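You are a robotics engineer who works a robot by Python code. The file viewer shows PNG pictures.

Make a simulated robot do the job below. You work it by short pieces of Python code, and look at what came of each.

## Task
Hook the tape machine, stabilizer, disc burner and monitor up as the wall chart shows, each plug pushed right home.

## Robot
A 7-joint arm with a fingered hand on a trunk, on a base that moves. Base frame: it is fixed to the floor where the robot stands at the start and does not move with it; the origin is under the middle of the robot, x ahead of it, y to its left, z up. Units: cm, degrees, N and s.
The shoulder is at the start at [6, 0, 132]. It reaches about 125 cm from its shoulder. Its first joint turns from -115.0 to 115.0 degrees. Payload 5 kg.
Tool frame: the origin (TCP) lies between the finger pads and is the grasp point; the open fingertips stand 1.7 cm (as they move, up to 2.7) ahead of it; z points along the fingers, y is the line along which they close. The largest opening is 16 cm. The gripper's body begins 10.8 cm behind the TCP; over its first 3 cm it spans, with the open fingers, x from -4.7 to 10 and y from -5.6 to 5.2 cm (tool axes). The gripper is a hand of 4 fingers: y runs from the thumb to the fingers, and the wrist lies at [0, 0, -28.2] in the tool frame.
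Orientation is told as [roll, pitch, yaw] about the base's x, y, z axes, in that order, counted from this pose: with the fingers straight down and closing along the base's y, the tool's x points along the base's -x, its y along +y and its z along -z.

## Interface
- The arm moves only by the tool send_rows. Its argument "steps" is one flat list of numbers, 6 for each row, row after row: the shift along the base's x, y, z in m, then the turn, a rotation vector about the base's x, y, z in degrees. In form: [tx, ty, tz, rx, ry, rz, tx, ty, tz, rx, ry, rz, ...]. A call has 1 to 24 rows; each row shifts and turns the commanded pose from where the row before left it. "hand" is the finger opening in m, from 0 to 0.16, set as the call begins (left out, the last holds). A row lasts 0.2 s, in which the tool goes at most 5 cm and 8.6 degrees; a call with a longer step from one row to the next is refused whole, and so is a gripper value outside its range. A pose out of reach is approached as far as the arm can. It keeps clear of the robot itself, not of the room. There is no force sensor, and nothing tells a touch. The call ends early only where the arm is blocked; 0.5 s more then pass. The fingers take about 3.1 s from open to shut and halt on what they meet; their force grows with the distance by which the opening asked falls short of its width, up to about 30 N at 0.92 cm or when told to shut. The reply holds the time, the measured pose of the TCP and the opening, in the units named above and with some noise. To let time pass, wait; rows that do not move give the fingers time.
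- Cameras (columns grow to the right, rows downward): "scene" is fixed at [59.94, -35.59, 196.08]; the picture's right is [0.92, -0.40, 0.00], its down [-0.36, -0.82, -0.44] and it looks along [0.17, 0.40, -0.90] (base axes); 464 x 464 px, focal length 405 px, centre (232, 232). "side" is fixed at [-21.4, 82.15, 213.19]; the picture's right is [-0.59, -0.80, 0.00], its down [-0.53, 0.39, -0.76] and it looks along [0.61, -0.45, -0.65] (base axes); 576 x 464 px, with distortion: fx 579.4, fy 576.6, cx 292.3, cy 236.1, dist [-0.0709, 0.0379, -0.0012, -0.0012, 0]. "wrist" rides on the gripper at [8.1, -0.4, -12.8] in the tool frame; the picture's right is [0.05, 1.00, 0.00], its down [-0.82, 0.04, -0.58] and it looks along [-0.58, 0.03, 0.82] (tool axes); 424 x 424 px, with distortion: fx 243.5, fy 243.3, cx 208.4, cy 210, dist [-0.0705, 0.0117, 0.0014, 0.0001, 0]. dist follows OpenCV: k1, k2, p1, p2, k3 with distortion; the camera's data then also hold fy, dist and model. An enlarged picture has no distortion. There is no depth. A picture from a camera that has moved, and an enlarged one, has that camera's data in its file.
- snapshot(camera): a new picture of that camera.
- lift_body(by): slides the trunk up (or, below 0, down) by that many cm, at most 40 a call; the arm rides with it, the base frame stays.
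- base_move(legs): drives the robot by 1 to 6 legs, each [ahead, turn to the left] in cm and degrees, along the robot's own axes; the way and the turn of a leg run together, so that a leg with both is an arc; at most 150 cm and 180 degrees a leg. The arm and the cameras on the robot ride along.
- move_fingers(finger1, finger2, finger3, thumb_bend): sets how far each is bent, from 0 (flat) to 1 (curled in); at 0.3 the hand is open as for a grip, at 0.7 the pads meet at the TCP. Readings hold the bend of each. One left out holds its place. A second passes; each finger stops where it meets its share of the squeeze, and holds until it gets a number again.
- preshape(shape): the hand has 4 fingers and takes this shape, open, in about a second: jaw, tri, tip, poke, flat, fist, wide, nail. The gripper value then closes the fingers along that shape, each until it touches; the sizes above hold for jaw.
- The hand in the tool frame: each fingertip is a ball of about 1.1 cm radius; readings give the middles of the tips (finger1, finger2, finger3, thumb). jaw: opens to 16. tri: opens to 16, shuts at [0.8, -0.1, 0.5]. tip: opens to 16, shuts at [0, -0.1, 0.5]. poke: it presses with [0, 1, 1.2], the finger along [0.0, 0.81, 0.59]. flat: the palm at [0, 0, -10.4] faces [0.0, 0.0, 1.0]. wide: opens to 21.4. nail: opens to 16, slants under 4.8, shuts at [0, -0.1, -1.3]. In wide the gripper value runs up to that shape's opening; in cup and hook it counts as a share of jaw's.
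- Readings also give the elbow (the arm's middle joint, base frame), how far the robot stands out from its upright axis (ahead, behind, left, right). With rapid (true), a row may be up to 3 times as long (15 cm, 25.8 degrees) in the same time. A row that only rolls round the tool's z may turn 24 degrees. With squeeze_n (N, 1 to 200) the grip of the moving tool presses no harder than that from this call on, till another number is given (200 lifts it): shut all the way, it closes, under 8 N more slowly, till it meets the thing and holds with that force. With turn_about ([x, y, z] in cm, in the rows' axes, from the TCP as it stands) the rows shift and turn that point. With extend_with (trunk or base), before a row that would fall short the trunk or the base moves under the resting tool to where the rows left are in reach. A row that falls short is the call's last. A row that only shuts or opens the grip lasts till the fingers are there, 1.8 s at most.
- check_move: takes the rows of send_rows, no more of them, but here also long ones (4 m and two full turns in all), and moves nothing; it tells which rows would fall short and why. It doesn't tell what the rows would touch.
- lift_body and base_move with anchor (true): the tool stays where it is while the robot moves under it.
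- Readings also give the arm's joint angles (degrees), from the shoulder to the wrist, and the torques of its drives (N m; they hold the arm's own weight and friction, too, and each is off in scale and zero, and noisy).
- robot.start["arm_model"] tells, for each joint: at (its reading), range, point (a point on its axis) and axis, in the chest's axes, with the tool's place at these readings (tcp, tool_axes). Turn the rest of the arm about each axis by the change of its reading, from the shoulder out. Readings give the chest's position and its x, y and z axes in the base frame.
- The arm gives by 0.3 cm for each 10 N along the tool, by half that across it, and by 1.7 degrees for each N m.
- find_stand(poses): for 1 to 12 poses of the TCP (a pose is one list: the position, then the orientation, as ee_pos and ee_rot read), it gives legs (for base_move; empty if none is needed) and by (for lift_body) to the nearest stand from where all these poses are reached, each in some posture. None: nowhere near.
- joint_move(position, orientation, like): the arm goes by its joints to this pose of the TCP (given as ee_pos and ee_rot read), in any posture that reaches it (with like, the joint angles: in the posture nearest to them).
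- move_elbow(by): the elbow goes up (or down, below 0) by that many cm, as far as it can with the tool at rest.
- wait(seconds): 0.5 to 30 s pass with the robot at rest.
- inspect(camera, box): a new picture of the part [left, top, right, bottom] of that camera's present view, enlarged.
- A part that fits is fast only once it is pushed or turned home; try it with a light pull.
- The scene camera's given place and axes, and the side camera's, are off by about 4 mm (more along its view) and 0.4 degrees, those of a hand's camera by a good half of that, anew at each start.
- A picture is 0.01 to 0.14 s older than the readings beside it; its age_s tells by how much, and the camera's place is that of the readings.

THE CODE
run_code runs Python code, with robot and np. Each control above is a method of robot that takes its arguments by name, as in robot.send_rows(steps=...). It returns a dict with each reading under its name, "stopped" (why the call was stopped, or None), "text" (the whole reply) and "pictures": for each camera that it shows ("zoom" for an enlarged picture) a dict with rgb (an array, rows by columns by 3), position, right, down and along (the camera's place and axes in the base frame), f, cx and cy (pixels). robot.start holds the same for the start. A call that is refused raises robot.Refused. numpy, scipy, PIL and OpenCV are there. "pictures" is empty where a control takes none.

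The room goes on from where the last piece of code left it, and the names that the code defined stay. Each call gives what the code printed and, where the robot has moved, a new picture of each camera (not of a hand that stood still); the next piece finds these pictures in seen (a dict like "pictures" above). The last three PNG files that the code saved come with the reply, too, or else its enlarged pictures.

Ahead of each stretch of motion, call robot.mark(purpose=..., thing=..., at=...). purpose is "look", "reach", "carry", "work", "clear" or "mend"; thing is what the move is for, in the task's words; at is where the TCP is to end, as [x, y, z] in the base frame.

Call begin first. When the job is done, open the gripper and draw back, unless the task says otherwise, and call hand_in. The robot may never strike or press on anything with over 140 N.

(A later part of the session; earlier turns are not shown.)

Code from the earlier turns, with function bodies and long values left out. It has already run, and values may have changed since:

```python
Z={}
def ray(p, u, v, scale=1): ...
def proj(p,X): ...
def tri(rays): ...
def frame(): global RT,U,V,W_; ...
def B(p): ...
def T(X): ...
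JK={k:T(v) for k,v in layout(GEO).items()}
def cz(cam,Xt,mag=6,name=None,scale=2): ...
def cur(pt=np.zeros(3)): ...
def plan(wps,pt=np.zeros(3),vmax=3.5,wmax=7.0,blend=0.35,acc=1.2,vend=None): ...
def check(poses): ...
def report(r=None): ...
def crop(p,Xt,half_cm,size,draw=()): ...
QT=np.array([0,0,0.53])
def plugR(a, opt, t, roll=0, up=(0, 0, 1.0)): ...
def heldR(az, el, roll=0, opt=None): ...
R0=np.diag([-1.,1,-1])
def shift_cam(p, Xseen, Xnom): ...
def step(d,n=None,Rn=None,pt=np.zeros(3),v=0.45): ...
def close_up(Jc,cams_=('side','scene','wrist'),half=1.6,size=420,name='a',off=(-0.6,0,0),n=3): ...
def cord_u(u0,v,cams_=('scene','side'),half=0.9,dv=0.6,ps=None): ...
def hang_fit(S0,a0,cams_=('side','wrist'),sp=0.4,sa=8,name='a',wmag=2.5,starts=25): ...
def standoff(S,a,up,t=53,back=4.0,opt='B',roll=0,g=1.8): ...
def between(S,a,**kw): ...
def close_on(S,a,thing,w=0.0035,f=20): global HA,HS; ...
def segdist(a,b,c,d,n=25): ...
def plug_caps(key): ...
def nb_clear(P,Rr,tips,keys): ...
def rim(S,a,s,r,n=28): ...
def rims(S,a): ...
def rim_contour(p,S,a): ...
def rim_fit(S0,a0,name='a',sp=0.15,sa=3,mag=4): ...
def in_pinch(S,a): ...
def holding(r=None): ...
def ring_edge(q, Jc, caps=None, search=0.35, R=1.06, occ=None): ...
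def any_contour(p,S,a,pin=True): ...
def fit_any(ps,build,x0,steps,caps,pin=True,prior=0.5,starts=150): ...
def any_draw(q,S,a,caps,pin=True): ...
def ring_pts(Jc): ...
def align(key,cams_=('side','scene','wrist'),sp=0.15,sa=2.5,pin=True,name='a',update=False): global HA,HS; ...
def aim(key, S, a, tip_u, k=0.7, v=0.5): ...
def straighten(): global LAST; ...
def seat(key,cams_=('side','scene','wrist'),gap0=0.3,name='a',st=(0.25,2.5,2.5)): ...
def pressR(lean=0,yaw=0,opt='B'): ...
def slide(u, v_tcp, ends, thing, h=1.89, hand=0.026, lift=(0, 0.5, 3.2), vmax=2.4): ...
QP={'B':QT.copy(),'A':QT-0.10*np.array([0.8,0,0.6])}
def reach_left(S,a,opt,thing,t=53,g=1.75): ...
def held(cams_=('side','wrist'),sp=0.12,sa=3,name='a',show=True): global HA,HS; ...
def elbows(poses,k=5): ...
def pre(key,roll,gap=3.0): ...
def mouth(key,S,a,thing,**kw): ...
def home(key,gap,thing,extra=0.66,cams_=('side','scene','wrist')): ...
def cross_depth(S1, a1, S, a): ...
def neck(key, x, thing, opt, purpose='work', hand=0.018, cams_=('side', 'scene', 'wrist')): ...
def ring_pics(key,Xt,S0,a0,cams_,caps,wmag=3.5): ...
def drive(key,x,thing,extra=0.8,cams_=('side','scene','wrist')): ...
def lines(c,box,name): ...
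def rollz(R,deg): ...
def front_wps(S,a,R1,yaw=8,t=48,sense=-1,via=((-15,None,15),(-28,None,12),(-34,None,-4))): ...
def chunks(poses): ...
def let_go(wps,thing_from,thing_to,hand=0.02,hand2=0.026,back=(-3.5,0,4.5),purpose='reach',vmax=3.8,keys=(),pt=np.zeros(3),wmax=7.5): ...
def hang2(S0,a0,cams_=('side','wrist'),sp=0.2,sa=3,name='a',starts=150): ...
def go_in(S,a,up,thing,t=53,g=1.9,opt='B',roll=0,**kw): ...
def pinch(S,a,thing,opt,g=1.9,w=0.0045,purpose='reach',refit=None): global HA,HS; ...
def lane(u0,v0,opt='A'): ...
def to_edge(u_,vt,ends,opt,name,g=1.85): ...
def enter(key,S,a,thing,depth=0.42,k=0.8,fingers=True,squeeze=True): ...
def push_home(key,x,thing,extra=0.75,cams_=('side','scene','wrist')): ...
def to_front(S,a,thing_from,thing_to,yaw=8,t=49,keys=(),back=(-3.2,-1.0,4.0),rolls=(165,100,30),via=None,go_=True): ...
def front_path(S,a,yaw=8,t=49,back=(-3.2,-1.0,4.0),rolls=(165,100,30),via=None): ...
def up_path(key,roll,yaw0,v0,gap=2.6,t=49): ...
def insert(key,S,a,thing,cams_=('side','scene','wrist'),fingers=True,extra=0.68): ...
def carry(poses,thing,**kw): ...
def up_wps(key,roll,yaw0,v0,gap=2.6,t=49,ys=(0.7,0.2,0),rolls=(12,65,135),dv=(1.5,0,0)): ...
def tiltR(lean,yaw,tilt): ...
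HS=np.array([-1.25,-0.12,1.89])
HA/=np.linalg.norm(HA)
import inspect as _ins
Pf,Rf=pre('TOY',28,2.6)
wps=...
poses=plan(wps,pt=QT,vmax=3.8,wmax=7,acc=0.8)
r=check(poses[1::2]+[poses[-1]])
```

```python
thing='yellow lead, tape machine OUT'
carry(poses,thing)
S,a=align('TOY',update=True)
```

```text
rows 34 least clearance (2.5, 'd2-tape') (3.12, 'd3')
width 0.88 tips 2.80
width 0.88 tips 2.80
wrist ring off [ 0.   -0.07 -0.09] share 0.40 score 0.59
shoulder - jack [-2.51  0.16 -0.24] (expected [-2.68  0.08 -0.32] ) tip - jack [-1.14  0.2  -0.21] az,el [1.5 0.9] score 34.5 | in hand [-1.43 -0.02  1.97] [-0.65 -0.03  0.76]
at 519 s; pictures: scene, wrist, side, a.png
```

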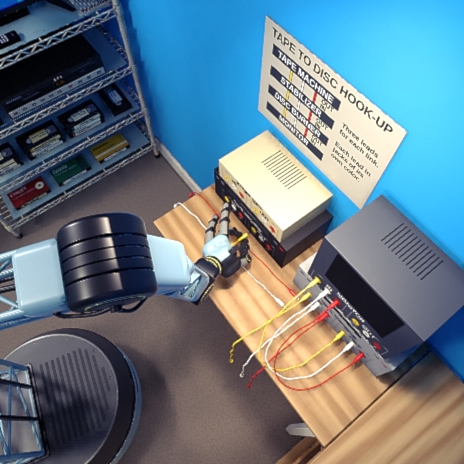

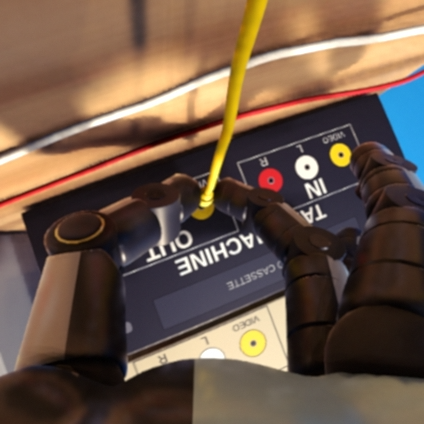

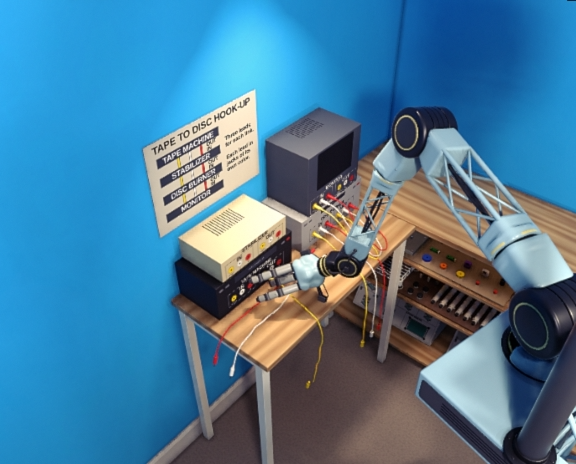

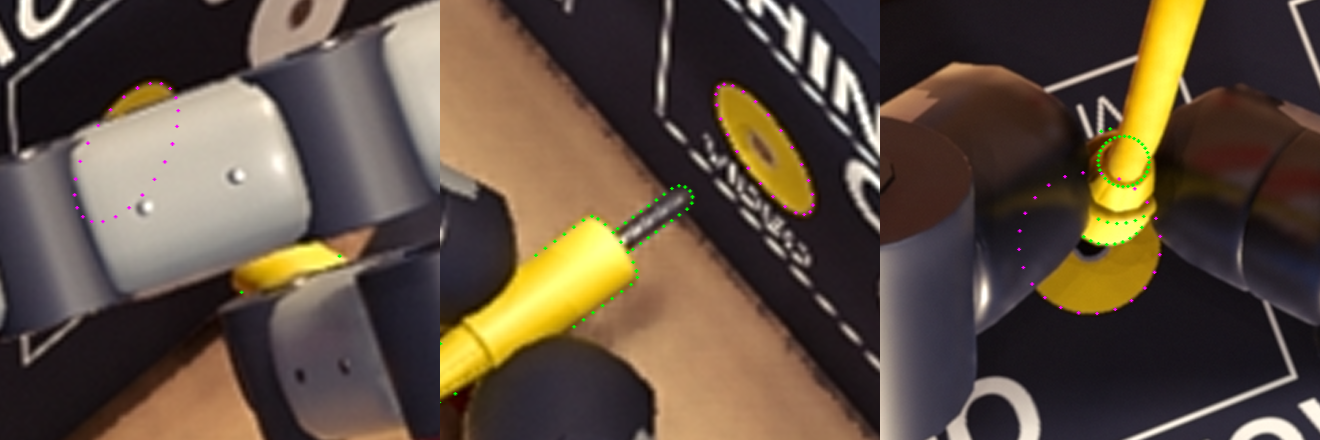

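```python
insert('TOY',S,a,thing,cams_=('scene','wrist'))
```

```text
rows 2 least clearance (1.39, 'd2-tape') (3.25, 'd3')
wrist ring off [ 0.   -0.02  0.07] share 0.26 score 0.63
shoulder - jack [-1.62 -0.01  0.04] (expected [-1.55  0.04  0.18] ) tip - jack [-0.24 -0.01  0.03] az,el [ 0.  -0.1] score 31.6 | in hand [-1.3  -0.13  1.98] [-0.65 -0.04  0.76]
g 1.95  across -0.04  along the pinch -0.05  tilt 49.5
rows 3 least clearance (0.72, 'd2-tape') (3.35, 'd3')
lag 0.03 tq [1.49, -43.72, 6.31, -7.65, -0.02, 2.22, 0.13]
rows 2 least clearance (0.72, 'd2-tape') (3.35, 'd3')
squeezed: tips 2.78 apart
bend [0.01, 0.69, 0.01, 0.68] tips apart 2.78 [[2.97, 12.61, -1.66], [0.02, 1.3, 0.64], [-2.98, 12.45, -1.41], [-0.05, -1.48, 0.26]]
wrist ring off [ 0.   -0.11 -0.  ] share 0.25 score 0.64
TOY gap 1.04 az -0.8 el -0.8 score 28.8 | in hand [-1.26  0.05  1.9 ] [-0.64 -0.06  0.76]
g 1.86  across -0.07  along the pinch 0.16  tilt 49.8
rows 6 least clearance (0.03, 'd3-tape') (3.41, 'd3')
t 526.6 TCP [-2.26 -9.4   5.09] err [-0.67  0.   -0.47] rot err [-0.28  0.44 -0.05] bend [0.0, 0.69, 0.01, 0.68] tips [[3.05, 12.63, -1.73], [0.04, 1.29, 0.41], [-2.98, 12.45, -1.41], [-0.05, -1.48, 0.26]] 
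 q [13.3, 70.2, 14.7, 99.6, 138.7, 36.5, 115.2] tq [1.16, -51.75, 9.56, -15.97, 0.73, 5.01, 0.09] elbow [-39. -22.  65.] chest [-0.11, -0.04, 132.09]
wrist ring off [ 0.   -0.05 -0.03] share 0.22 score 0.56
TOY gap -0.00 az -1.7 el -1.1 score 25.2 | in hand [-1.28 -0.01  1.83] [-0.65 -0.08  0.76]
g 1.81  across -0.13  along the pinch 0.13  tilt 49.4
rows 3 least clearance (0.32, 'd3-tape') (3.41, 'd3')
t 527.4 TCP [-2.26 -9.38  5.24] err [ 0.2   0.02 -0.22] rot err [-0.36  0.26 -0.25] bend [0.0, 0.69, 0.01, 0.68] tips [[3.05, 12.63, -1.73], [0.04, 1.29, 0.41], [-2.98, 12.45, -1.41], [-0.05, -1.48, 0.26]] 
 q [13.4, 70.2, 14.7, 100.0, 139.1, 37.2, 114.6] tq [1.78, -44.49, 5.23, -5.59, -0.15, 2.03, 0.1] elbow [-39. -22.  65.] chest [0.09, 0.03, 132.13]
wrist ring off [ 0.   -0.08  0.02] share 0.19 score 0.60
TOY gap 0.01 az -1.6 el -1.4 score 24.5 | in hand [-1.22 -0.02  1.88] [-0.64 -0.08  0.76]
at 527 s; pictures: scene, wrist, side, c.png, b.png, a.png
```

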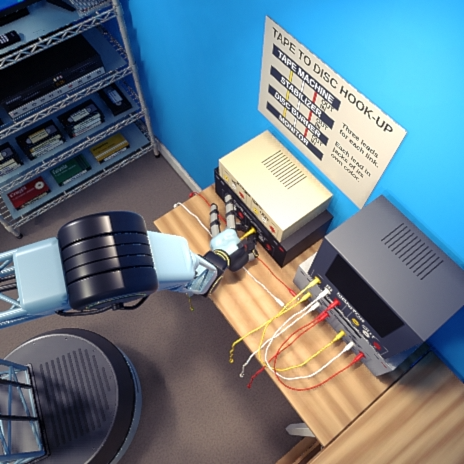

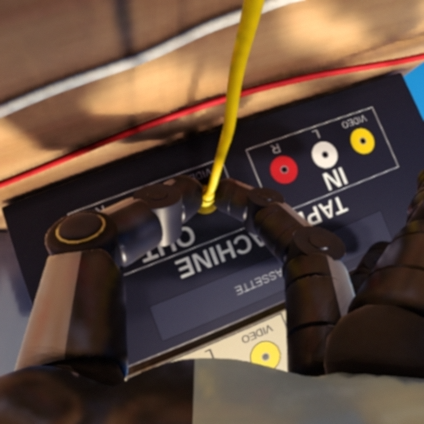

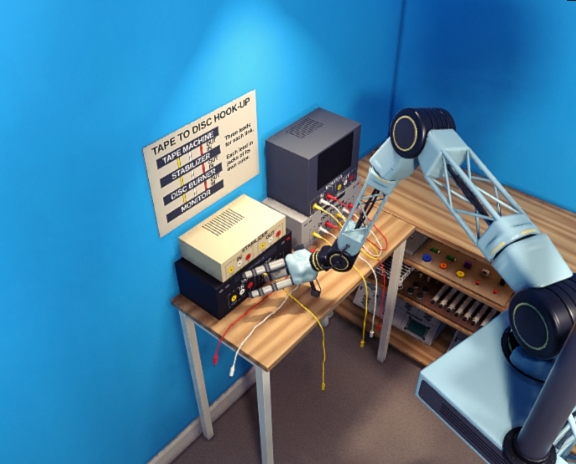

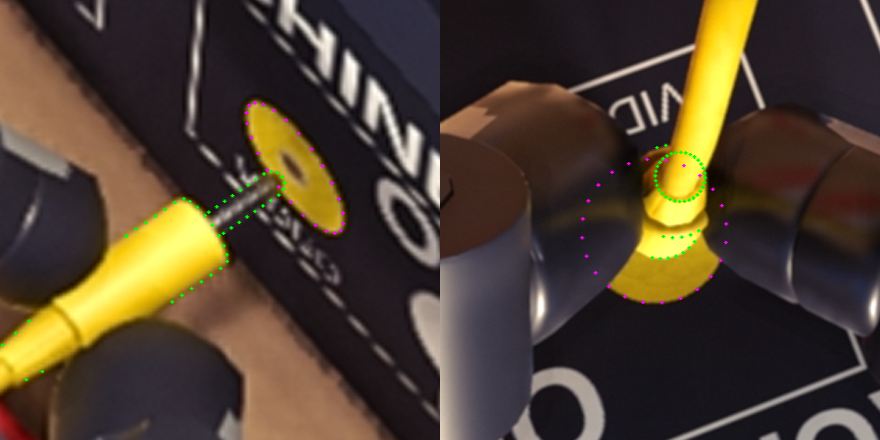

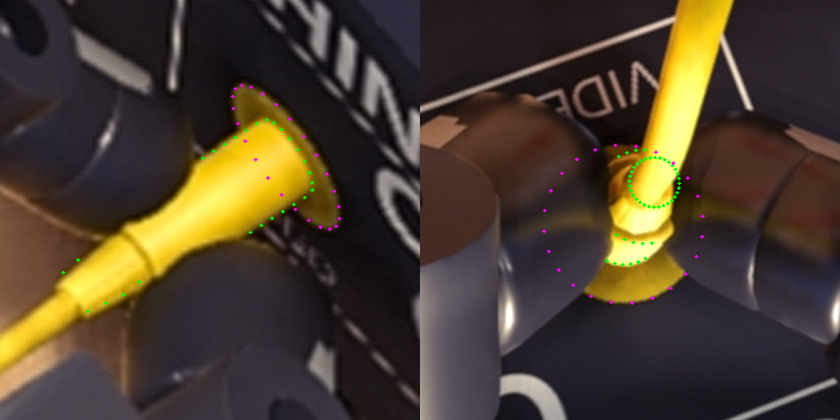

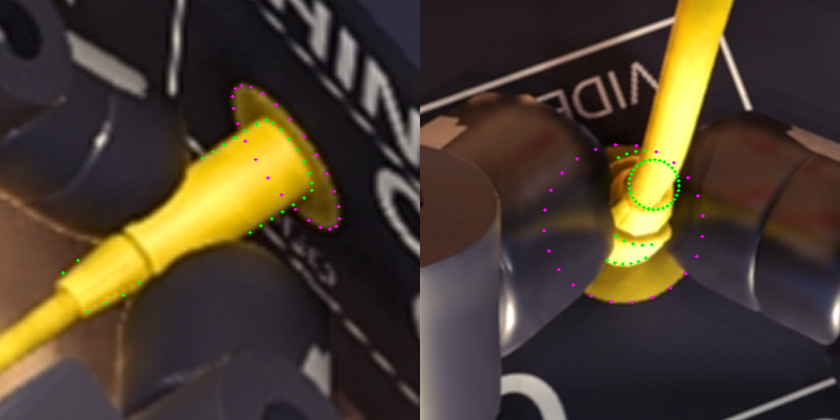

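```python
pic=robot.snapshot(camera='side')['pictures']['side']
for v in (-6,-9,-12):
    print(v, proj('side',np.array([-25.6,v,-32.4])) if 'proj' in globals() else None)
```

```text
Traceback (most recent call last):
  File "code179", line 3, in <module>
    print(v, proj('side',np.array([-25.6,v,-32.4])) if 'proj' in globals() else None)
             ~~~~^^^^^^^^^^^^^^^^^^^^^^^^^^^^^^^^^^
  File "code4", line 12, in proj
    X=np.atleast_2d(X)-np.array(p['position'])
                                ~^^^^^^^^^^^^
TypeError: string indices must be integers, not 'str'
at 527 s; pictures: none, as the robot has not moved
```

```python
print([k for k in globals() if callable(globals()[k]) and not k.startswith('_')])
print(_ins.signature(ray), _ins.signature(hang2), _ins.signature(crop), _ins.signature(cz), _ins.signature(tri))
for v in (-6,-9,-12):
    print(v, proj(pic,B(np.array([-25.6,v,-32.4]))))
```

```text
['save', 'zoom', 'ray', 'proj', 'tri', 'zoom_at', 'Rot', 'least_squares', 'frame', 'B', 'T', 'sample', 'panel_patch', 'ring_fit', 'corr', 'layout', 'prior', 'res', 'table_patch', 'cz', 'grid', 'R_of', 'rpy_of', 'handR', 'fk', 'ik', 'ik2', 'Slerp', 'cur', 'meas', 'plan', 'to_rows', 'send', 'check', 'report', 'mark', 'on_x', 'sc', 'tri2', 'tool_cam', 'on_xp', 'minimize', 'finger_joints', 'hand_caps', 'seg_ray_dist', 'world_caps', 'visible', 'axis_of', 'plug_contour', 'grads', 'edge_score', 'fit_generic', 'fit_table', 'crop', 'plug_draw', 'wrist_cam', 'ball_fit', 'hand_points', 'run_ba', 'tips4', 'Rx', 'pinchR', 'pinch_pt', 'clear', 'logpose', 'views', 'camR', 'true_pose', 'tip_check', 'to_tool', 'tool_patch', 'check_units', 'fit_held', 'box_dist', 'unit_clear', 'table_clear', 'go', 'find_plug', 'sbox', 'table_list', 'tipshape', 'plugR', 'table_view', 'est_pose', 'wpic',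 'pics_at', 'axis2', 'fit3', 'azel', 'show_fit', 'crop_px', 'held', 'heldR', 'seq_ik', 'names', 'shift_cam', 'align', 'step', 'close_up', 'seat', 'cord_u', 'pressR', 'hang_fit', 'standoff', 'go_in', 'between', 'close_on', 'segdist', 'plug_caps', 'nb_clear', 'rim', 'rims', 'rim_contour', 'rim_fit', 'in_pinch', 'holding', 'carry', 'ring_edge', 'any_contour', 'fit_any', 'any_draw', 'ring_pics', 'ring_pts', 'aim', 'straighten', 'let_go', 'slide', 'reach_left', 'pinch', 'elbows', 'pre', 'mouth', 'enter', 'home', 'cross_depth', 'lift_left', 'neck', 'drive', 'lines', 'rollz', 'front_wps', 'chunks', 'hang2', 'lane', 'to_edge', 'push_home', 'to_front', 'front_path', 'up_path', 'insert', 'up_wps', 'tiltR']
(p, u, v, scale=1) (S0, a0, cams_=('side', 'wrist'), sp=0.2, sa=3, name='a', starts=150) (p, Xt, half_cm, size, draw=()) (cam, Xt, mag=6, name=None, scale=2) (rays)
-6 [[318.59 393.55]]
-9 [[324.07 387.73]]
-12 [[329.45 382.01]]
at 527 s; pictures: none, as the robot has not moved
```

```python
Sg,ag=hang_fit([-25.6,-9.3,-32.0],[0,0,-1.],cams_=('side','scene'),sp=0.8,sa=5,starts=150)
print(Sg,ag)
```

```text
plug: shoulder [-25.76  -7.98 -32.33] az,el [109.3 -88.2] score 52.0
[-25.76  -7.98 -32.33] [-0.01  0.03 -1.  ]
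at 527 s; pictures: a.png
```

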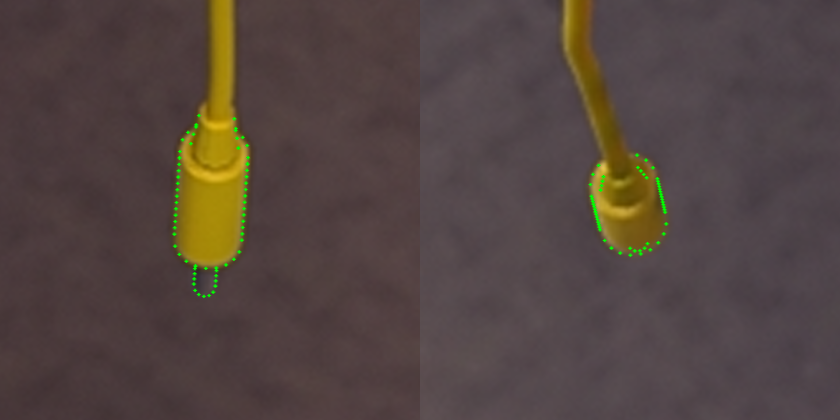

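```python
wps,poses,up=front_path(Sg,ag,8)
for w in wps: print(np.round(w[0],1))
elbows(poses,4)
print(check(poses[1::2]+[poses[-1]]), len(poses))
print(up)
```

```text
[-13.   -8.1  15.1]
[-26.  -6.  15.]
[-33.  -5.   2.]
[-31.3  -7.2 -21.2]
[-28.3  -7.6 -27.2]
[-25.7  -7.9 -30.2]
[ 14.  69.  15. 102. 139.  38. 115.] 0.0 elbow [-40. -23.  66.]
[  6.  57.   7. 115. 149.  37. 103.] 0.0 elbow [-41. -16.  76.]
[-16.  49. -10. 125. 164.  36.  81.] 0.0 elbow [-42.  -1.  81.]
[-28.  50. -22. 133. 163.  44.  60.] 0.0 elbow [-43.   7.  81.]
[-40.  56. -32. 139. 164.  53.  40.] 0.0 elbow [-43.  16.  77.]
[-63.  81. -48. 140. 164.  66.  41.] 0.0 elbow [-48.  34.  57.]
[-89. 117. -58. 137. 164.  73.  57.] 2.2 elbow [-68.  40.  27.]
[-112.  141.  -52.  122.  164.   61.   69.] 5.02 elbow [-84.  28.  11.]
[-112.  149.  -51.  101.  164.   46.   67.] 5.78 elbow [-83.  22.   8.]
[-112.  155.  -54.   93.  164.   41.   74.] 5.3 elbow [-82.  18.   6.]
would fall short: row 11, 12, 13, 14, 15, 16, 17, 18, 19 (row 11: joint 5 at its end (1 is at the shoulder); short by 0.8 cm and 4.0 degrees; another posture of the arm reaches the last pose; with extend_with the robot looks for a place from which the rows are in reach)
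fingertips at the last pose, as now bent (base frame): [[65.3, -5.2, 52.9], [63.2, 6.1, 49.6], [60.8, -5.3, 48.8], [62.7, 8.7, 49.9]] 36
[-0.99  0.14  0.  ]
at 527 s; pictures: scene, wrist, side
```

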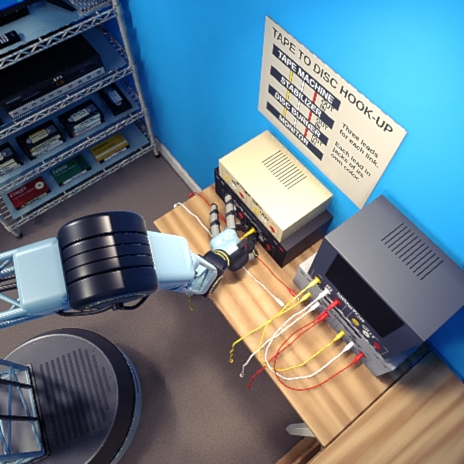

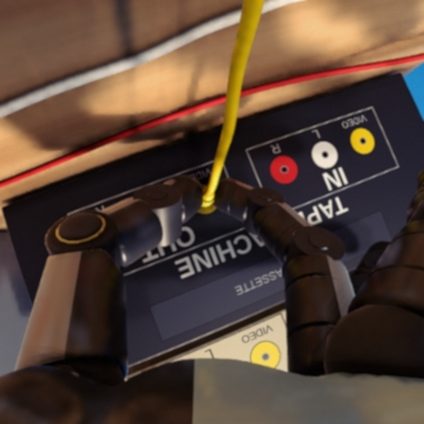

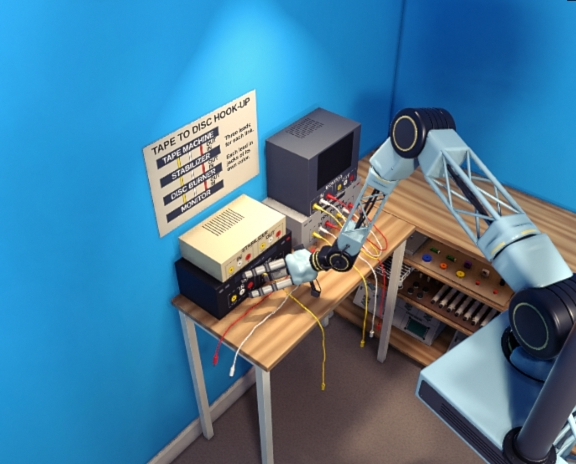

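```python
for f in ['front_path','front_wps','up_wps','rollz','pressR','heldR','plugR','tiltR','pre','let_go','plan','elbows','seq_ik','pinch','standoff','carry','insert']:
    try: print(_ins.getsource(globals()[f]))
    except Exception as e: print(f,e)
print(R0,RT,U,V,Z)
```

```text
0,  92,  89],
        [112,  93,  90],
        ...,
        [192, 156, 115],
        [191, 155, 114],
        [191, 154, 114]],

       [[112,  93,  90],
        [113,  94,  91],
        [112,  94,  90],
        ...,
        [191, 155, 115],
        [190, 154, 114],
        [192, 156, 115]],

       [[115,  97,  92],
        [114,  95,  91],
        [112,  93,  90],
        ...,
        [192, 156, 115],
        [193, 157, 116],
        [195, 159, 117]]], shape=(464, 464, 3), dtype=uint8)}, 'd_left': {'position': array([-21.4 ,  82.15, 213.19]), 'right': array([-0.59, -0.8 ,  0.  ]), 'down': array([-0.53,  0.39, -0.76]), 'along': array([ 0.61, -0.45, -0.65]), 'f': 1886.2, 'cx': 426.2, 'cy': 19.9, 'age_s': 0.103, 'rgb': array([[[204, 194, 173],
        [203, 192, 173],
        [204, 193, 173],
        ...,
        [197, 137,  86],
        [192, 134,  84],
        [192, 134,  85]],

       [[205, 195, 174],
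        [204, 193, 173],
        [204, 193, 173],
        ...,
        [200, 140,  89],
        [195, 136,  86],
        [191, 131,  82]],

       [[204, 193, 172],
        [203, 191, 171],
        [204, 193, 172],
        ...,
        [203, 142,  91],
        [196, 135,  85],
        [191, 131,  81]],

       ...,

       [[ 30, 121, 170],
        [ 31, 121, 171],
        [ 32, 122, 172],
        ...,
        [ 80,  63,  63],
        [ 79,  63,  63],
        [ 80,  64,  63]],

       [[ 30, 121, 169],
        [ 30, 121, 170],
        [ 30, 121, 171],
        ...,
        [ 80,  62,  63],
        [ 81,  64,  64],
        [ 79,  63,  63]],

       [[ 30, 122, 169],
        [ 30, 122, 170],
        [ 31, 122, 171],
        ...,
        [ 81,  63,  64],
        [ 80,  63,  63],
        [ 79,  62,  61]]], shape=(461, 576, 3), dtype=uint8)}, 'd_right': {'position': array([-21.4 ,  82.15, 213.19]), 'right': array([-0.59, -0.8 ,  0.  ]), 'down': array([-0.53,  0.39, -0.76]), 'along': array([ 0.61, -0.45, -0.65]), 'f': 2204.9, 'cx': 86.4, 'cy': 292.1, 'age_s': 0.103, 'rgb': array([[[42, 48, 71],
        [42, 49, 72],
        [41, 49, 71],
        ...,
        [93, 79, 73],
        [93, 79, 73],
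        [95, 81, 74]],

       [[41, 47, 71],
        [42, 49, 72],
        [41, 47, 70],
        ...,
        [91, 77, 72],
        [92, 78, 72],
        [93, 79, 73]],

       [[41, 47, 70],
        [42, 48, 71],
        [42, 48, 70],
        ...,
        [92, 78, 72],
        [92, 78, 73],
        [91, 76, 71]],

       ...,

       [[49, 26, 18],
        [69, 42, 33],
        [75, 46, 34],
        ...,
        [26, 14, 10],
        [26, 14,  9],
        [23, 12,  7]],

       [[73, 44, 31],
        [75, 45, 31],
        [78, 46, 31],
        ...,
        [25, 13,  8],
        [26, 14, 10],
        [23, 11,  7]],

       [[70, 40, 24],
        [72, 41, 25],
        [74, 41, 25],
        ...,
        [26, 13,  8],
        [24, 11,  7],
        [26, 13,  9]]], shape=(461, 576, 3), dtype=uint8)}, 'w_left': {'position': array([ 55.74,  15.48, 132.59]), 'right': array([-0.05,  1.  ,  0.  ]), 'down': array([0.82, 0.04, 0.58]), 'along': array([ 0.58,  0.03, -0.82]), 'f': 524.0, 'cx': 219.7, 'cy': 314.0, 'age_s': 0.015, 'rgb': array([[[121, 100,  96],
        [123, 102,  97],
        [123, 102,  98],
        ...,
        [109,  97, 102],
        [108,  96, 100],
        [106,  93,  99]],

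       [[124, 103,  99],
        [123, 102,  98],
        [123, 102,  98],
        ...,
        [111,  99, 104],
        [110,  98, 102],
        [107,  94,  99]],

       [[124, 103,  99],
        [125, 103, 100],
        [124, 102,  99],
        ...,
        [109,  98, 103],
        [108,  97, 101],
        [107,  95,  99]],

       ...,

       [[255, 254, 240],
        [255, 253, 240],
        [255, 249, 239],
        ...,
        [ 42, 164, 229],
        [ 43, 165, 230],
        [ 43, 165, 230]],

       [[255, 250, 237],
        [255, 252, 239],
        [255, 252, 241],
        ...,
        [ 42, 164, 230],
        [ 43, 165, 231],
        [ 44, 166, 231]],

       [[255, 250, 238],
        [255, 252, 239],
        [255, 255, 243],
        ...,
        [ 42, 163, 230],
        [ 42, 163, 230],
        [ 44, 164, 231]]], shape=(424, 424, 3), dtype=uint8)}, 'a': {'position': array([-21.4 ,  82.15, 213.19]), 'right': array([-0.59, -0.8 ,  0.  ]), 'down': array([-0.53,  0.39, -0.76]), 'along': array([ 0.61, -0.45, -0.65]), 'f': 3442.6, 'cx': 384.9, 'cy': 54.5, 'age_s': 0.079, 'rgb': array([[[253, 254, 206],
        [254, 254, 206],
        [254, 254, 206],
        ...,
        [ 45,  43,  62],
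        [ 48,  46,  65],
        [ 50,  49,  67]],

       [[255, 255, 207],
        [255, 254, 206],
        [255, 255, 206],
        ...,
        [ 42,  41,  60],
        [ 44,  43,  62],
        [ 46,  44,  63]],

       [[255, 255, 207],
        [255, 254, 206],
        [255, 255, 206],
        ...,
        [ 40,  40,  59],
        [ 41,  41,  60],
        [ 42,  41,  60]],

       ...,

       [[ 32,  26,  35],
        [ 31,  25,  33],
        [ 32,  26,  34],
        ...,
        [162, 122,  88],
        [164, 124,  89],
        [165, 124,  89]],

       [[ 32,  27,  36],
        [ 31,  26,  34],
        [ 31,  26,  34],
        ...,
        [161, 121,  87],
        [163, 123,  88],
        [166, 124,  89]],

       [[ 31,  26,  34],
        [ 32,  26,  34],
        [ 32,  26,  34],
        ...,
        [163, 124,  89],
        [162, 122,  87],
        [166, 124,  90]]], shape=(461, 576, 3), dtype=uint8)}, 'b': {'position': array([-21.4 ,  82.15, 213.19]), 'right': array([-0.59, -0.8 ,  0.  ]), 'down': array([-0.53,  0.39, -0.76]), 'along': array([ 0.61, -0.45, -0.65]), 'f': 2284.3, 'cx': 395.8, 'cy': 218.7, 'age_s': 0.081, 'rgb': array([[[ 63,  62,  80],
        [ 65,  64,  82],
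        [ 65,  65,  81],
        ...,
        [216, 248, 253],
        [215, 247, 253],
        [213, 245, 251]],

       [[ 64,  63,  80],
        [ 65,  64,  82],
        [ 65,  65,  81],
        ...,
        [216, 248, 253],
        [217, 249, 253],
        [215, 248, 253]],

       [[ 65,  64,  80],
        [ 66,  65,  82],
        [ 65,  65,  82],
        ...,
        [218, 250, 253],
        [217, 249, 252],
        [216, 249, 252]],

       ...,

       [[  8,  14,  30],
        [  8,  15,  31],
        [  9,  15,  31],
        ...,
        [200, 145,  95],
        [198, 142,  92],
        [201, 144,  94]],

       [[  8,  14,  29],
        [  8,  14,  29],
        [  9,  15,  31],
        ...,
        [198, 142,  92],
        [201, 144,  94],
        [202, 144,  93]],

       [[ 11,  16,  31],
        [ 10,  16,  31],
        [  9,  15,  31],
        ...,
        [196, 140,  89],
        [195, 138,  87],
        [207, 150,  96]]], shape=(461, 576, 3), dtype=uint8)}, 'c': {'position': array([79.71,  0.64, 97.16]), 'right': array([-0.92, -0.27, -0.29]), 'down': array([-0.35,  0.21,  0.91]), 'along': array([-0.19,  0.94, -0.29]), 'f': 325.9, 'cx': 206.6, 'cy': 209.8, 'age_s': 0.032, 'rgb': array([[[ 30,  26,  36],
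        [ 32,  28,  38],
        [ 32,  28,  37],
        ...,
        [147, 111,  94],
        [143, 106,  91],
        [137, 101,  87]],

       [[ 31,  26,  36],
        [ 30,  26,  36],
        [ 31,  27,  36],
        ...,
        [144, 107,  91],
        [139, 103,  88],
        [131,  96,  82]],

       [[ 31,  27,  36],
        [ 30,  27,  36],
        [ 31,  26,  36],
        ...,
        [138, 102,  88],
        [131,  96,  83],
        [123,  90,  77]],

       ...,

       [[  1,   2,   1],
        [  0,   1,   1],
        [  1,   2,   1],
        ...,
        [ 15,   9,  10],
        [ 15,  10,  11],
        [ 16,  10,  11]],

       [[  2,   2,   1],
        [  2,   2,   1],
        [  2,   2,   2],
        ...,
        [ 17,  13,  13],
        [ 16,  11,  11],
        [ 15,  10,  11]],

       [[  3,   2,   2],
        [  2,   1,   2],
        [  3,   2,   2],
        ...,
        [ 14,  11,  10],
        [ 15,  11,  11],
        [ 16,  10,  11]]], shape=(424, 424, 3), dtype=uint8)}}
at 527 s; pictures: none, as the robot has not moved
```

```python
def front_path2(S,a,yaw,ys,t=49,back=(-3.2,-1.0,4.0),rolls=(165,100,30),via=None):
    up=np.array([-np.cos(np.radians(yaw)),np.sin(np.radians(yaw)),0]); M,Rg=standoff(S,a,up,t,0,'A',0,1.9); M=M-np.array([0,-0.15,-0.2]); Pg=M-4*Rg[:,2]
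    P,Rr=cur(QT); v=S[1]
    via=via or [(-13,0.5*(P[1]+v)-0.5,P[2]+10),(-26,v-1,15),(-33,v-1.5,2)]
    ym=lambda y:plugR([0,0,-1.],'A',t,0,up=(-np.cos(np.radians(y)),np.sin(np.radians(y)),0))
    wps=[(p,rollz(ym(y),k)) for p,k,y in zip(via,rolls,ys)]+[(Pg+3*up+[0,0,6],Rg),(Pg,Rg),(M,Rg)]
    return wps,plan([(P+np.array(back),Rr)]+wps,pt=QT,vmax=3.8,wmax=7.5,acc=0.9),up
for yaw in (-12,-20):
    wps,poses,up=front_path2(Sg,ag,yaw,(-20,-20,yaw))
    elbows(poses,4)
    print(check(poses[1::2]+[poses[-1]]), len(poses))
```

```text
[ 14.  69.  15. 102. 139.  38. 115.] 0.0 elbow [-40. -23.  66.]
[ 12.  59.  10. 111. 136.  37. 106.] 0.0 elbow [-42. -20.  74.]
[  2.  50.   0. 119. 135.  34.  87.] 0.0 elbow [-43. -13.  81.]
[ -6.  48. -11. 127. 135.  42.  60.] 0.0 elbow [-43.  -8.  82.]
[-14.  50. -20. 134. 137.  52.  31.] 0.0 elbow [-42.  -3.  81.]
[-22.  59. -27. 137. 142.  63.   2.] 0.0 elbow [-38.   3.  74.]
[-29.  73. -32. 136. 151.  75. -24.] 0.0 elbow [-35.   9.  63.]
[-35.  91. -31. 125. 162.  80. -42.] 0.0 elbow [-36.  14.  47.]
[-25. 101. -21. 106. 164.  71. -67.] 0.0 elbow [-35.   6.  38.]
[-21. 106. -18.  93. 164.  63. -69.] 0.0 elbow [-36.   3.  34.]
[-21. 106. -18.  93. 164.  63. -69.] 0.0 elbow [-36.   3.  34.]
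every row is in reach
fingertips at the last pose, as now bent (base frame): [[69.4, -3.7, 52.9], [63.6, 6.2, 49.7], [65.3, -5.3, 48.7], [62.2, 8.6, 50.0]] 37
[ 14.  69.  15. 102. 139.  38. 115.] 0.0 elbow [-40. -23.  66.]
[ 12.  59.  10. 111. 136.  37. 106.] 0.0 elbow [-42. -20.  74.]
[  2.  51.   0. 119. 135.  34.  87.] 0.0 elbow [-43. -13.  80.]
[ -6.  48. -10. 127. 135.  42.  60.] 0.0 elbow [-43.  -8.  82.]
[-13.  50. -20. 134. 136.  52.  32.] 0.0 elbow [-42.  -4.  81.]
[-20.  58. -27. 136. 139.  63.   3.] 0.0 elbow [-38.   1.  75.]
[-26.  70. -32. 135. 144.  75. -24.] 0.0 elbow [-35.   6.  66.]
[-30.  87. -33. 127. 152.  82. -46.] 0.0 elbow [-34.  10.  51.]
[-32. 104. -31. 109. 160.  80. -58.] 0.0 elbow [-37.  11.  36.]
[-31. 111. -29.  92. 163.  70. -58.] 0.0 elbow [-39.  10.  31.]
[-31. 111. -29.  91. 163.  69. -58.] 0.0 elbow [-39.  10.  31.]
every row is in reach
fingertips at the last pose, as now bent (base frame): [[70.8, -2.7, 52.9], [63.7, 6.3, 49.6], [67.0, -4.9, 48.7], [62.1, 8.4, 50.0]] 38
at 527 s; pictures: scene, wrist, side
```

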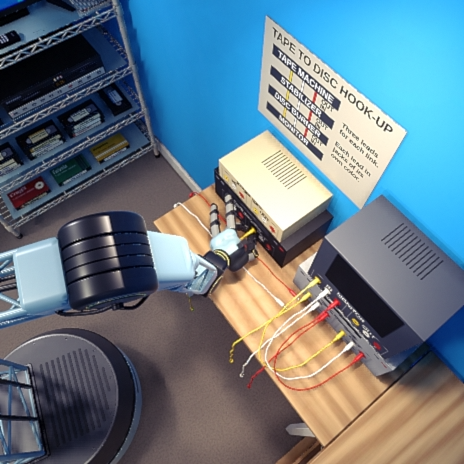

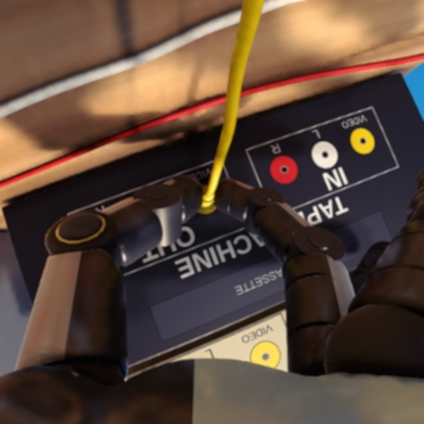

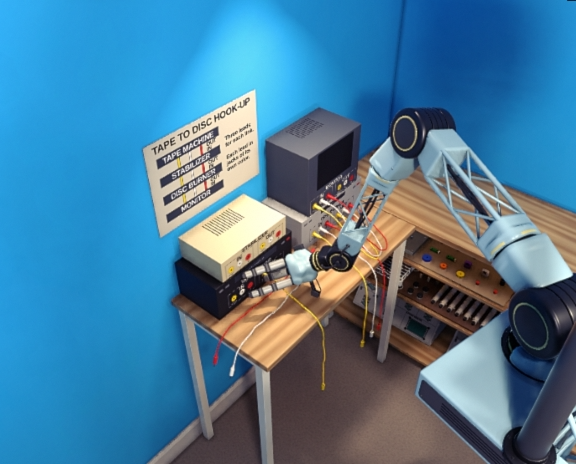

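```python
wps,poses,up=front_path2(Sg,ag,-18,(-20,-20,-18))
# look ahead: also the way up to the stabilizer
w2=up_wps('SIY',30,-18,Sg[1],ys=(-20,-24,-24),rolls=(12,70,147),dv=(-0.5,0,0))
pp=[(p-R_@QT,R_) for p,R_ in [(np.array(a_,float),b_) for a_,b_ in w2]]
print(check(poses[2::3]+[poses[-1]]+pp))
r=let_go(wps,'yellow lead, tape machine OUT','free plug of the yellow lead',back=(-3.2,-1.3,4.0),keys=('TOY',),pt=QP['A']+[0,-0.1,0])
S,a=rim_fit(Sg,ag,sp=0.2,sa=3); in_pinch(S,a)
```

```text
every row is in reach
fingertips at the last pose, as now bent (base frame): [[73.9, 34.6, 101.7], [80.3, 25.5, 97.4], [78.4, 33.6, 105.6], [80.8, 23.1, 96.4]]
rows 37 units (2.24, 'd3-tape') table (3.59, 'd3') plugs (np.float64(0.58), 'd3-TOY')
opened to 1.92 [0.01, 0.65, 0.02, 0.65]
t 537.2 TCP [-25.88  -8.09 -30.  ] err [ 0.11 -0.   -0.18] rot err [0.27 0.22 0.33] bend [0.02, 0.64, 0.02, 0.63] tips [[3.01, 12.51, -1.51], [-0.04, 2.34, 0.61], [-3.05, 12.28, -1.28], [0.01, -2.52, 0.35]] 
 q [-24.3, 108.0, -23.5, 90.9, 159.8, 65.3, -64.8] tq [-0.21, -36.24, -6.83, 2.85, 0.46, 1.36, -0.18] elbow [-37.   6.  32.] chest [-0.07, -0.1, 131.94]
rims: shoulder [-25.87  -8.05 -32.35] az,el [ 91.7 -88.5] score 28.1
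g 1.98  across -0.29  along the pinch 0.08  tilt 49.7
at 537 s; pictures: scene, wrist, side, a.png
```

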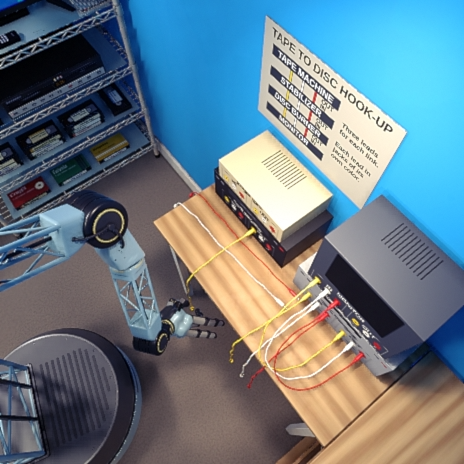

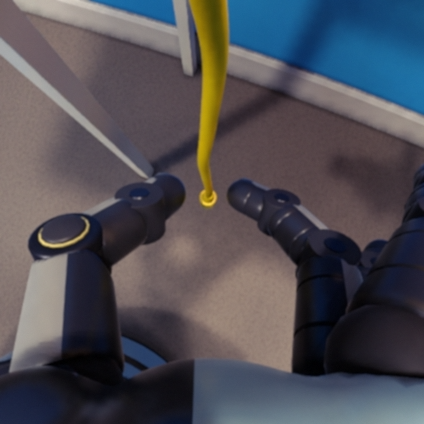

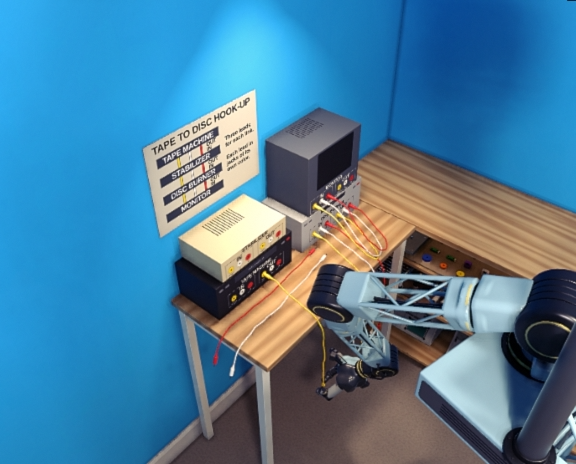

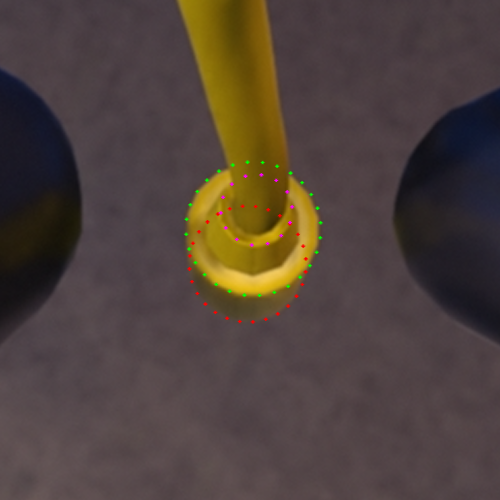

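```python
thing='yellow lead, stabilizer IN'
r=pinch(S,a,thing,'A')
S,a=held(cams_=('wrist',),sp=0.08,sa=2)
print(HS,HA)
w2=up_wps('SIY',30,-18,Sg[1],ys=(-20,-24,-24),rolls=(12,70,147),dv=(-0.5,0,0))
poses=plan(w2,pt=QT,vmax=3.6,wmax=7.5,acc=0.8)
elbows(poses,4); print(check(poses[1::2]+[poses[-1]]),len(poses))
print('max dist to first plug',max(np.linalg.norm(p-(JK['TOY']+[-4,0,0])) for p,R_ in poses))
```

```text
rows 1 least clearance (29.86, 'cam-tape') (8.62, 'cam')
shifted [-0.17 -0.24 -0.08]
rims: shoulder [-25.87  -8.   -32.35] az,el [ 79.3 -88.2] score 28.2
g 1.91  across -0.01  along the pinch -0.08  tilt 50.1
rows 4 least clearance (29.86, 'cam-tape') (8.62, 'cam')
closed: tips 2.79 apart, width 1.07 [0.24, 0.7, 0.24, 0.67]
held: shoulder [-1.28 -0.16  1.95] axis [-0.63 -0.04  0.78] score 10.5 | world [-25.94  -7.92 -32.35] [ 83.3 -85.5] g 1.92  across -0.10  along the pinch -0.09  tilt 51.2
[-1.28 -0.16  1.95] [-0.63 -0.04  0.78]
[-24. 108. -23.  92. 160.  66. -65.] 0.0 elbow [-37.   5.  33.]
[-23. 101. -22. 109. 159.  76. -64.] 0.0 elbow [-35.   5.  38.]
[-15.  88. -17. 126. 152.  78. -47.] 0.0 elbow [-33.  -2.  50.]
[ -6.  75. -12. 137. 147.  74. -27.] 0.0 elbow [-34.  -9.  61.]
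[  2.  62.  -4. 143. 148.  63.  -3.] 0.0 elbow [-39. -14.  72.]
[  9.  51.   8. 145. 151.  50.  23.] 0.0 elbow [-44. -17.  80.]
[ 18.  48.  21. 141. 155.  41.  49.] 0.0 elbow [-48. -21.  82.]
[ 25.  54.  33. 132. 160.  39.  69.] 0.0 elbow [-48. -26.  78.]
[ 20.  59.  34. 121. 164.  40.  92.] 0.0 elbow [-44. -24.  75.]
[ 18.  62.  34. 114. 164.  37.  92.] 0.0 elbow [-43. -24.  72.]
every row is in reach
fingertips at the last pose, as now bent (base frame): [[76.1, 33.4, 99.4], [80.4, 25.5, 97.4], [80.2, 32.3, 103.6], [81.0, 23.0, 96.2]] 36
max dist to first plug 41.203129188433024
at 540 s; pictures: scene, wrist, side, b.png, a.png
```

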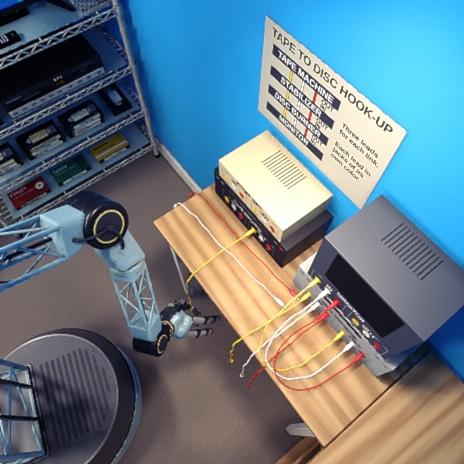

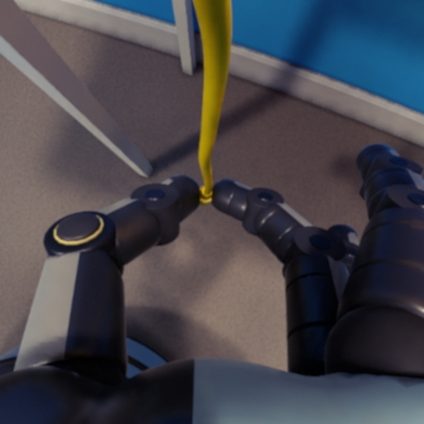

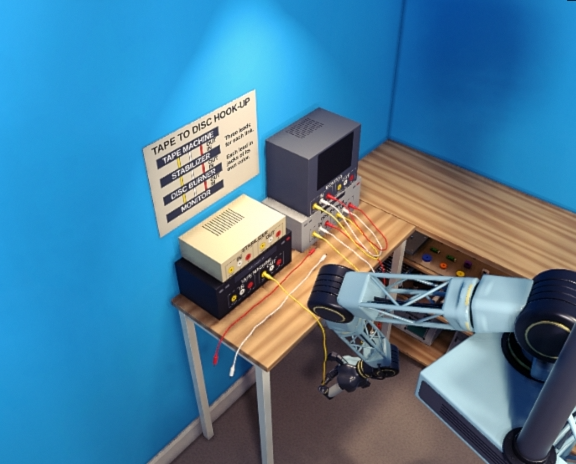

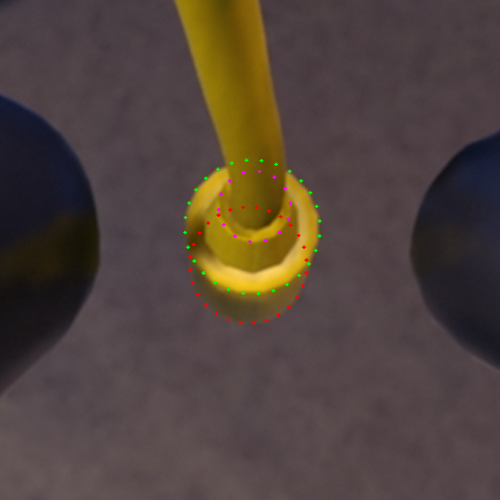

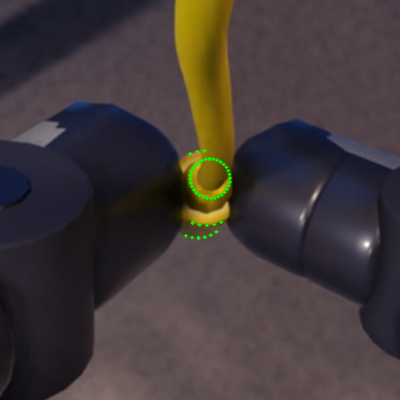

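```python
w2=up_wps('SIY',35,-18,Sg[1],ys=(-20,-26,-28),rolls=(12,70,147),dv=(-0.5,0,0))
poses=plan(w2,pt=QT,vmax=3.6,wmax=7.5,acc=0.8)
c=check(poses[1::2]+[poses[-1]]); print(c)
if c.startswith('every'):
    carry(poses,thing); report()
    S,a=align('SIY',update=True)
```

```text
every row is in reach
fingertips at the last pose, as now bent (base frame): [[76.2, 33.2, 100.2], [80.4, 25.5, 97.5], [80.4, 31.7, 104.2], [80.9, 23.1, 96.1]]
rows 37 least clearance (3.36, 'd3-stab') (8.7, 'cam')
width 1.07 tips 2.79
width 1.07 tips 2.79
t 548.1 TCP [-4.79  4.51 17.01] err [ 0.13  0.16 -0.2 ] rot err [-0.11 -0.02 -0.28] bend [0.27, 0.7, 0.27, 0.67] tips [[3.05, 9.44, 0.51], [0.01, 1.2, 0.39], [-3.02, 9.56, 0.38], [0.01, -1.59, 0.27]] 
 q [21.1, 65.3, 36.6, 113.7, 159.7, 36.1, 94.7] tq [0.8, -39.26, 11.66, -3.83, -0.56, 1.8, 0.02] elbow [-43. -26.  69.] chest [-0.05, -0.03, 132.06]
wrist ring off [ 0.   -0.05  0.03] share 0.29 score 0.59
shoulder - jack [-2.47  0.17 -0.2 ] (expected [-2.42  0.14 -0.17] ) tip - jack [-1.09  0.14 -0.18] az,el [-1.4  0.9] score 51.9 | in hand [-1.21 -0.15  1.94] [-0.64 -0.05  0.76]
at 548 s; pictures: scene, wrist, side, a.png
```

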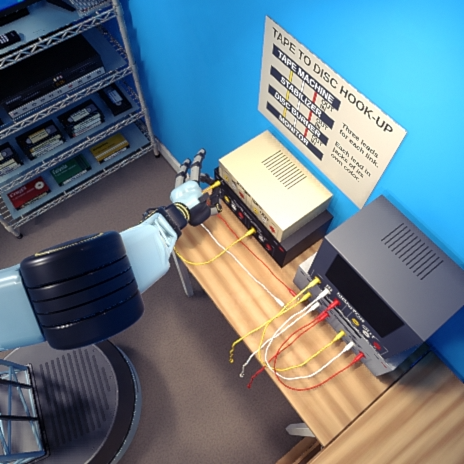

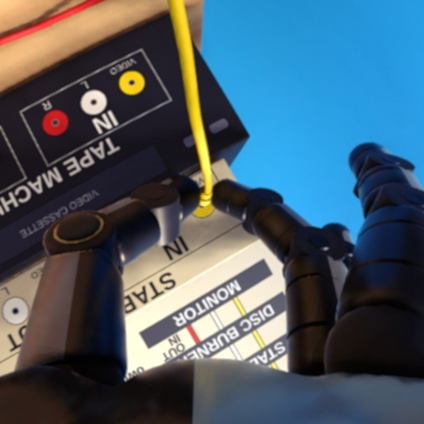

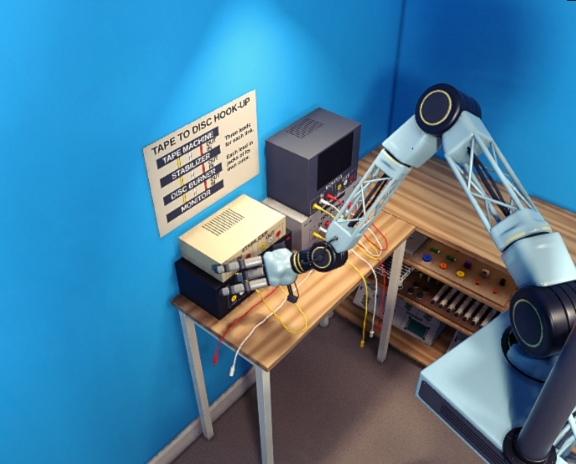

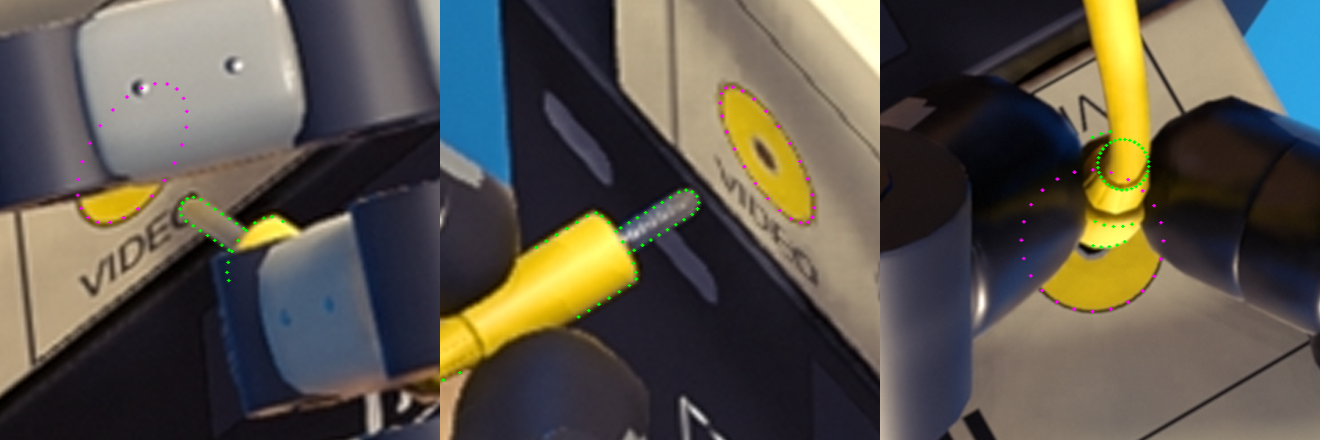

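```python
insert('SIY',S,a,thing,cams_=('scene','wrist'))
```

```text
rows 2 least clearance (2.5, 'd3-stab') (14.85, 'm3')
wrist ring off [ 0.    0.01 -0.08] share 0.25 score 0.60
shoulder - jack [-1.66 -0.07  0.  ] (expected [-1.75 -0.03 -0.1 ] ) tip - jack [-0.28 -0.08  0.01] az,el [-0.3  0.3] score 37.3 | in hand [-1.36 -0.13  1.95] [-0.65 -0.04  0.76]
g 1.96  across -0.12  along the pinch -0.05  tilt 49.8
rows 3 least clearance (1.81, 'd3-stab') (14.96, 'm3')
lag 0.05 tq [1.17, -41.09, 11.7, -6.02, -0.47, 2.29, 0.08]
rows 2 least clearance (1.81, 'd3-stab') (14.96, 'm3')
squeezed: tips 2.80 apart
bend [0.0, 0.7, 0.02, 0.67] tips apart 2.80 [[3.0, 12.52, -1.47], [0.03, 1.21, 0.4], [-3.01, 12.41, -1.41], [0.01, -1.59, 0.27]]
wrist ring off [ 0.   -0.05  0.14] share 0.18 score 0.61
SIY gap 1.06 az 0.5 el 0.5 score 27.0 | in hand [-1.17 -0.23  2.11] [-0.64 -0.03  0.77]
g 1.97  across 0.12  along the pinch -0.18  tilt 50.1
rows 6 least clearance (0.06, 'd3-stab') (14.98, 'm3')
t 552.7 TCP [-2.27  4.3  17.17] err [-0.63  0.1  -0.37] rot err [-0.33  0.44 -0.13] bend [0.03, 0.7, 0.0, 0.67] tips [[2.92, 12.23, -1.17], [0.03, 1.21, 0.4], [-2.96, 12.57, -1.65], [0.04, -1.51, 0.27]] 
 q [18.9, 64.5, 34.7, 109.4, 156.1, 31.8, 100.4] tq [1.38, -44.49, 13.53, -14.33, -0.33, 4.63, 0.08] elbow [-42. -25.  70.] chest [-0.03, 0.06, 132.06]
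wrist ring off [ 0.    0.   -0.02] share 0.19 score 0.50
SIY gap -0.01 az 0.3 el 0.4 score 24.5 | in hand [-1.25 -0.17  1.93] [-0.65 -0.03  0.76]
g 1.88  across -0.05  along the pinch -0.11  tilt 49.7
rows 3 least clearance (0.34, 'd3-stab') (15.02, 'm3')
t 553.7 TCP [-2.36  4.27 17.22] err [ 0.11  0.07 -0.22] rot err [-0.22 -0.1  -0.2 ] bend [0.03, 0.7, 0.0, 0.67] tips [[2.92, 12.23, -1.17], [0.03, 1.21, 0.4], [-2.96, 12.57, -1.65], [0.04, -1.51, 0.27]] 
 q [18.9, 64.5, 34.6, 109.8, 156.1, 32.6, 100.2] tq [1.73, -39.48, 10.16, -4.19, -0.52, 1.55, -0.02] elbow [-43. -24.  70.] chest [-0.04, -0.03, 132.09]
wrist ring off [ 0.   -0.02  0.03] share 0.17 score 0.50
SIY gap 0.00 az 0.7 el 0.6 score 24.2 | in hand [-1.2  -0.17  1.95] [-0.64 -0.03  0.77]
at 554 s; pictures: scene, wrist, side, c.png, b.png, a.png
```

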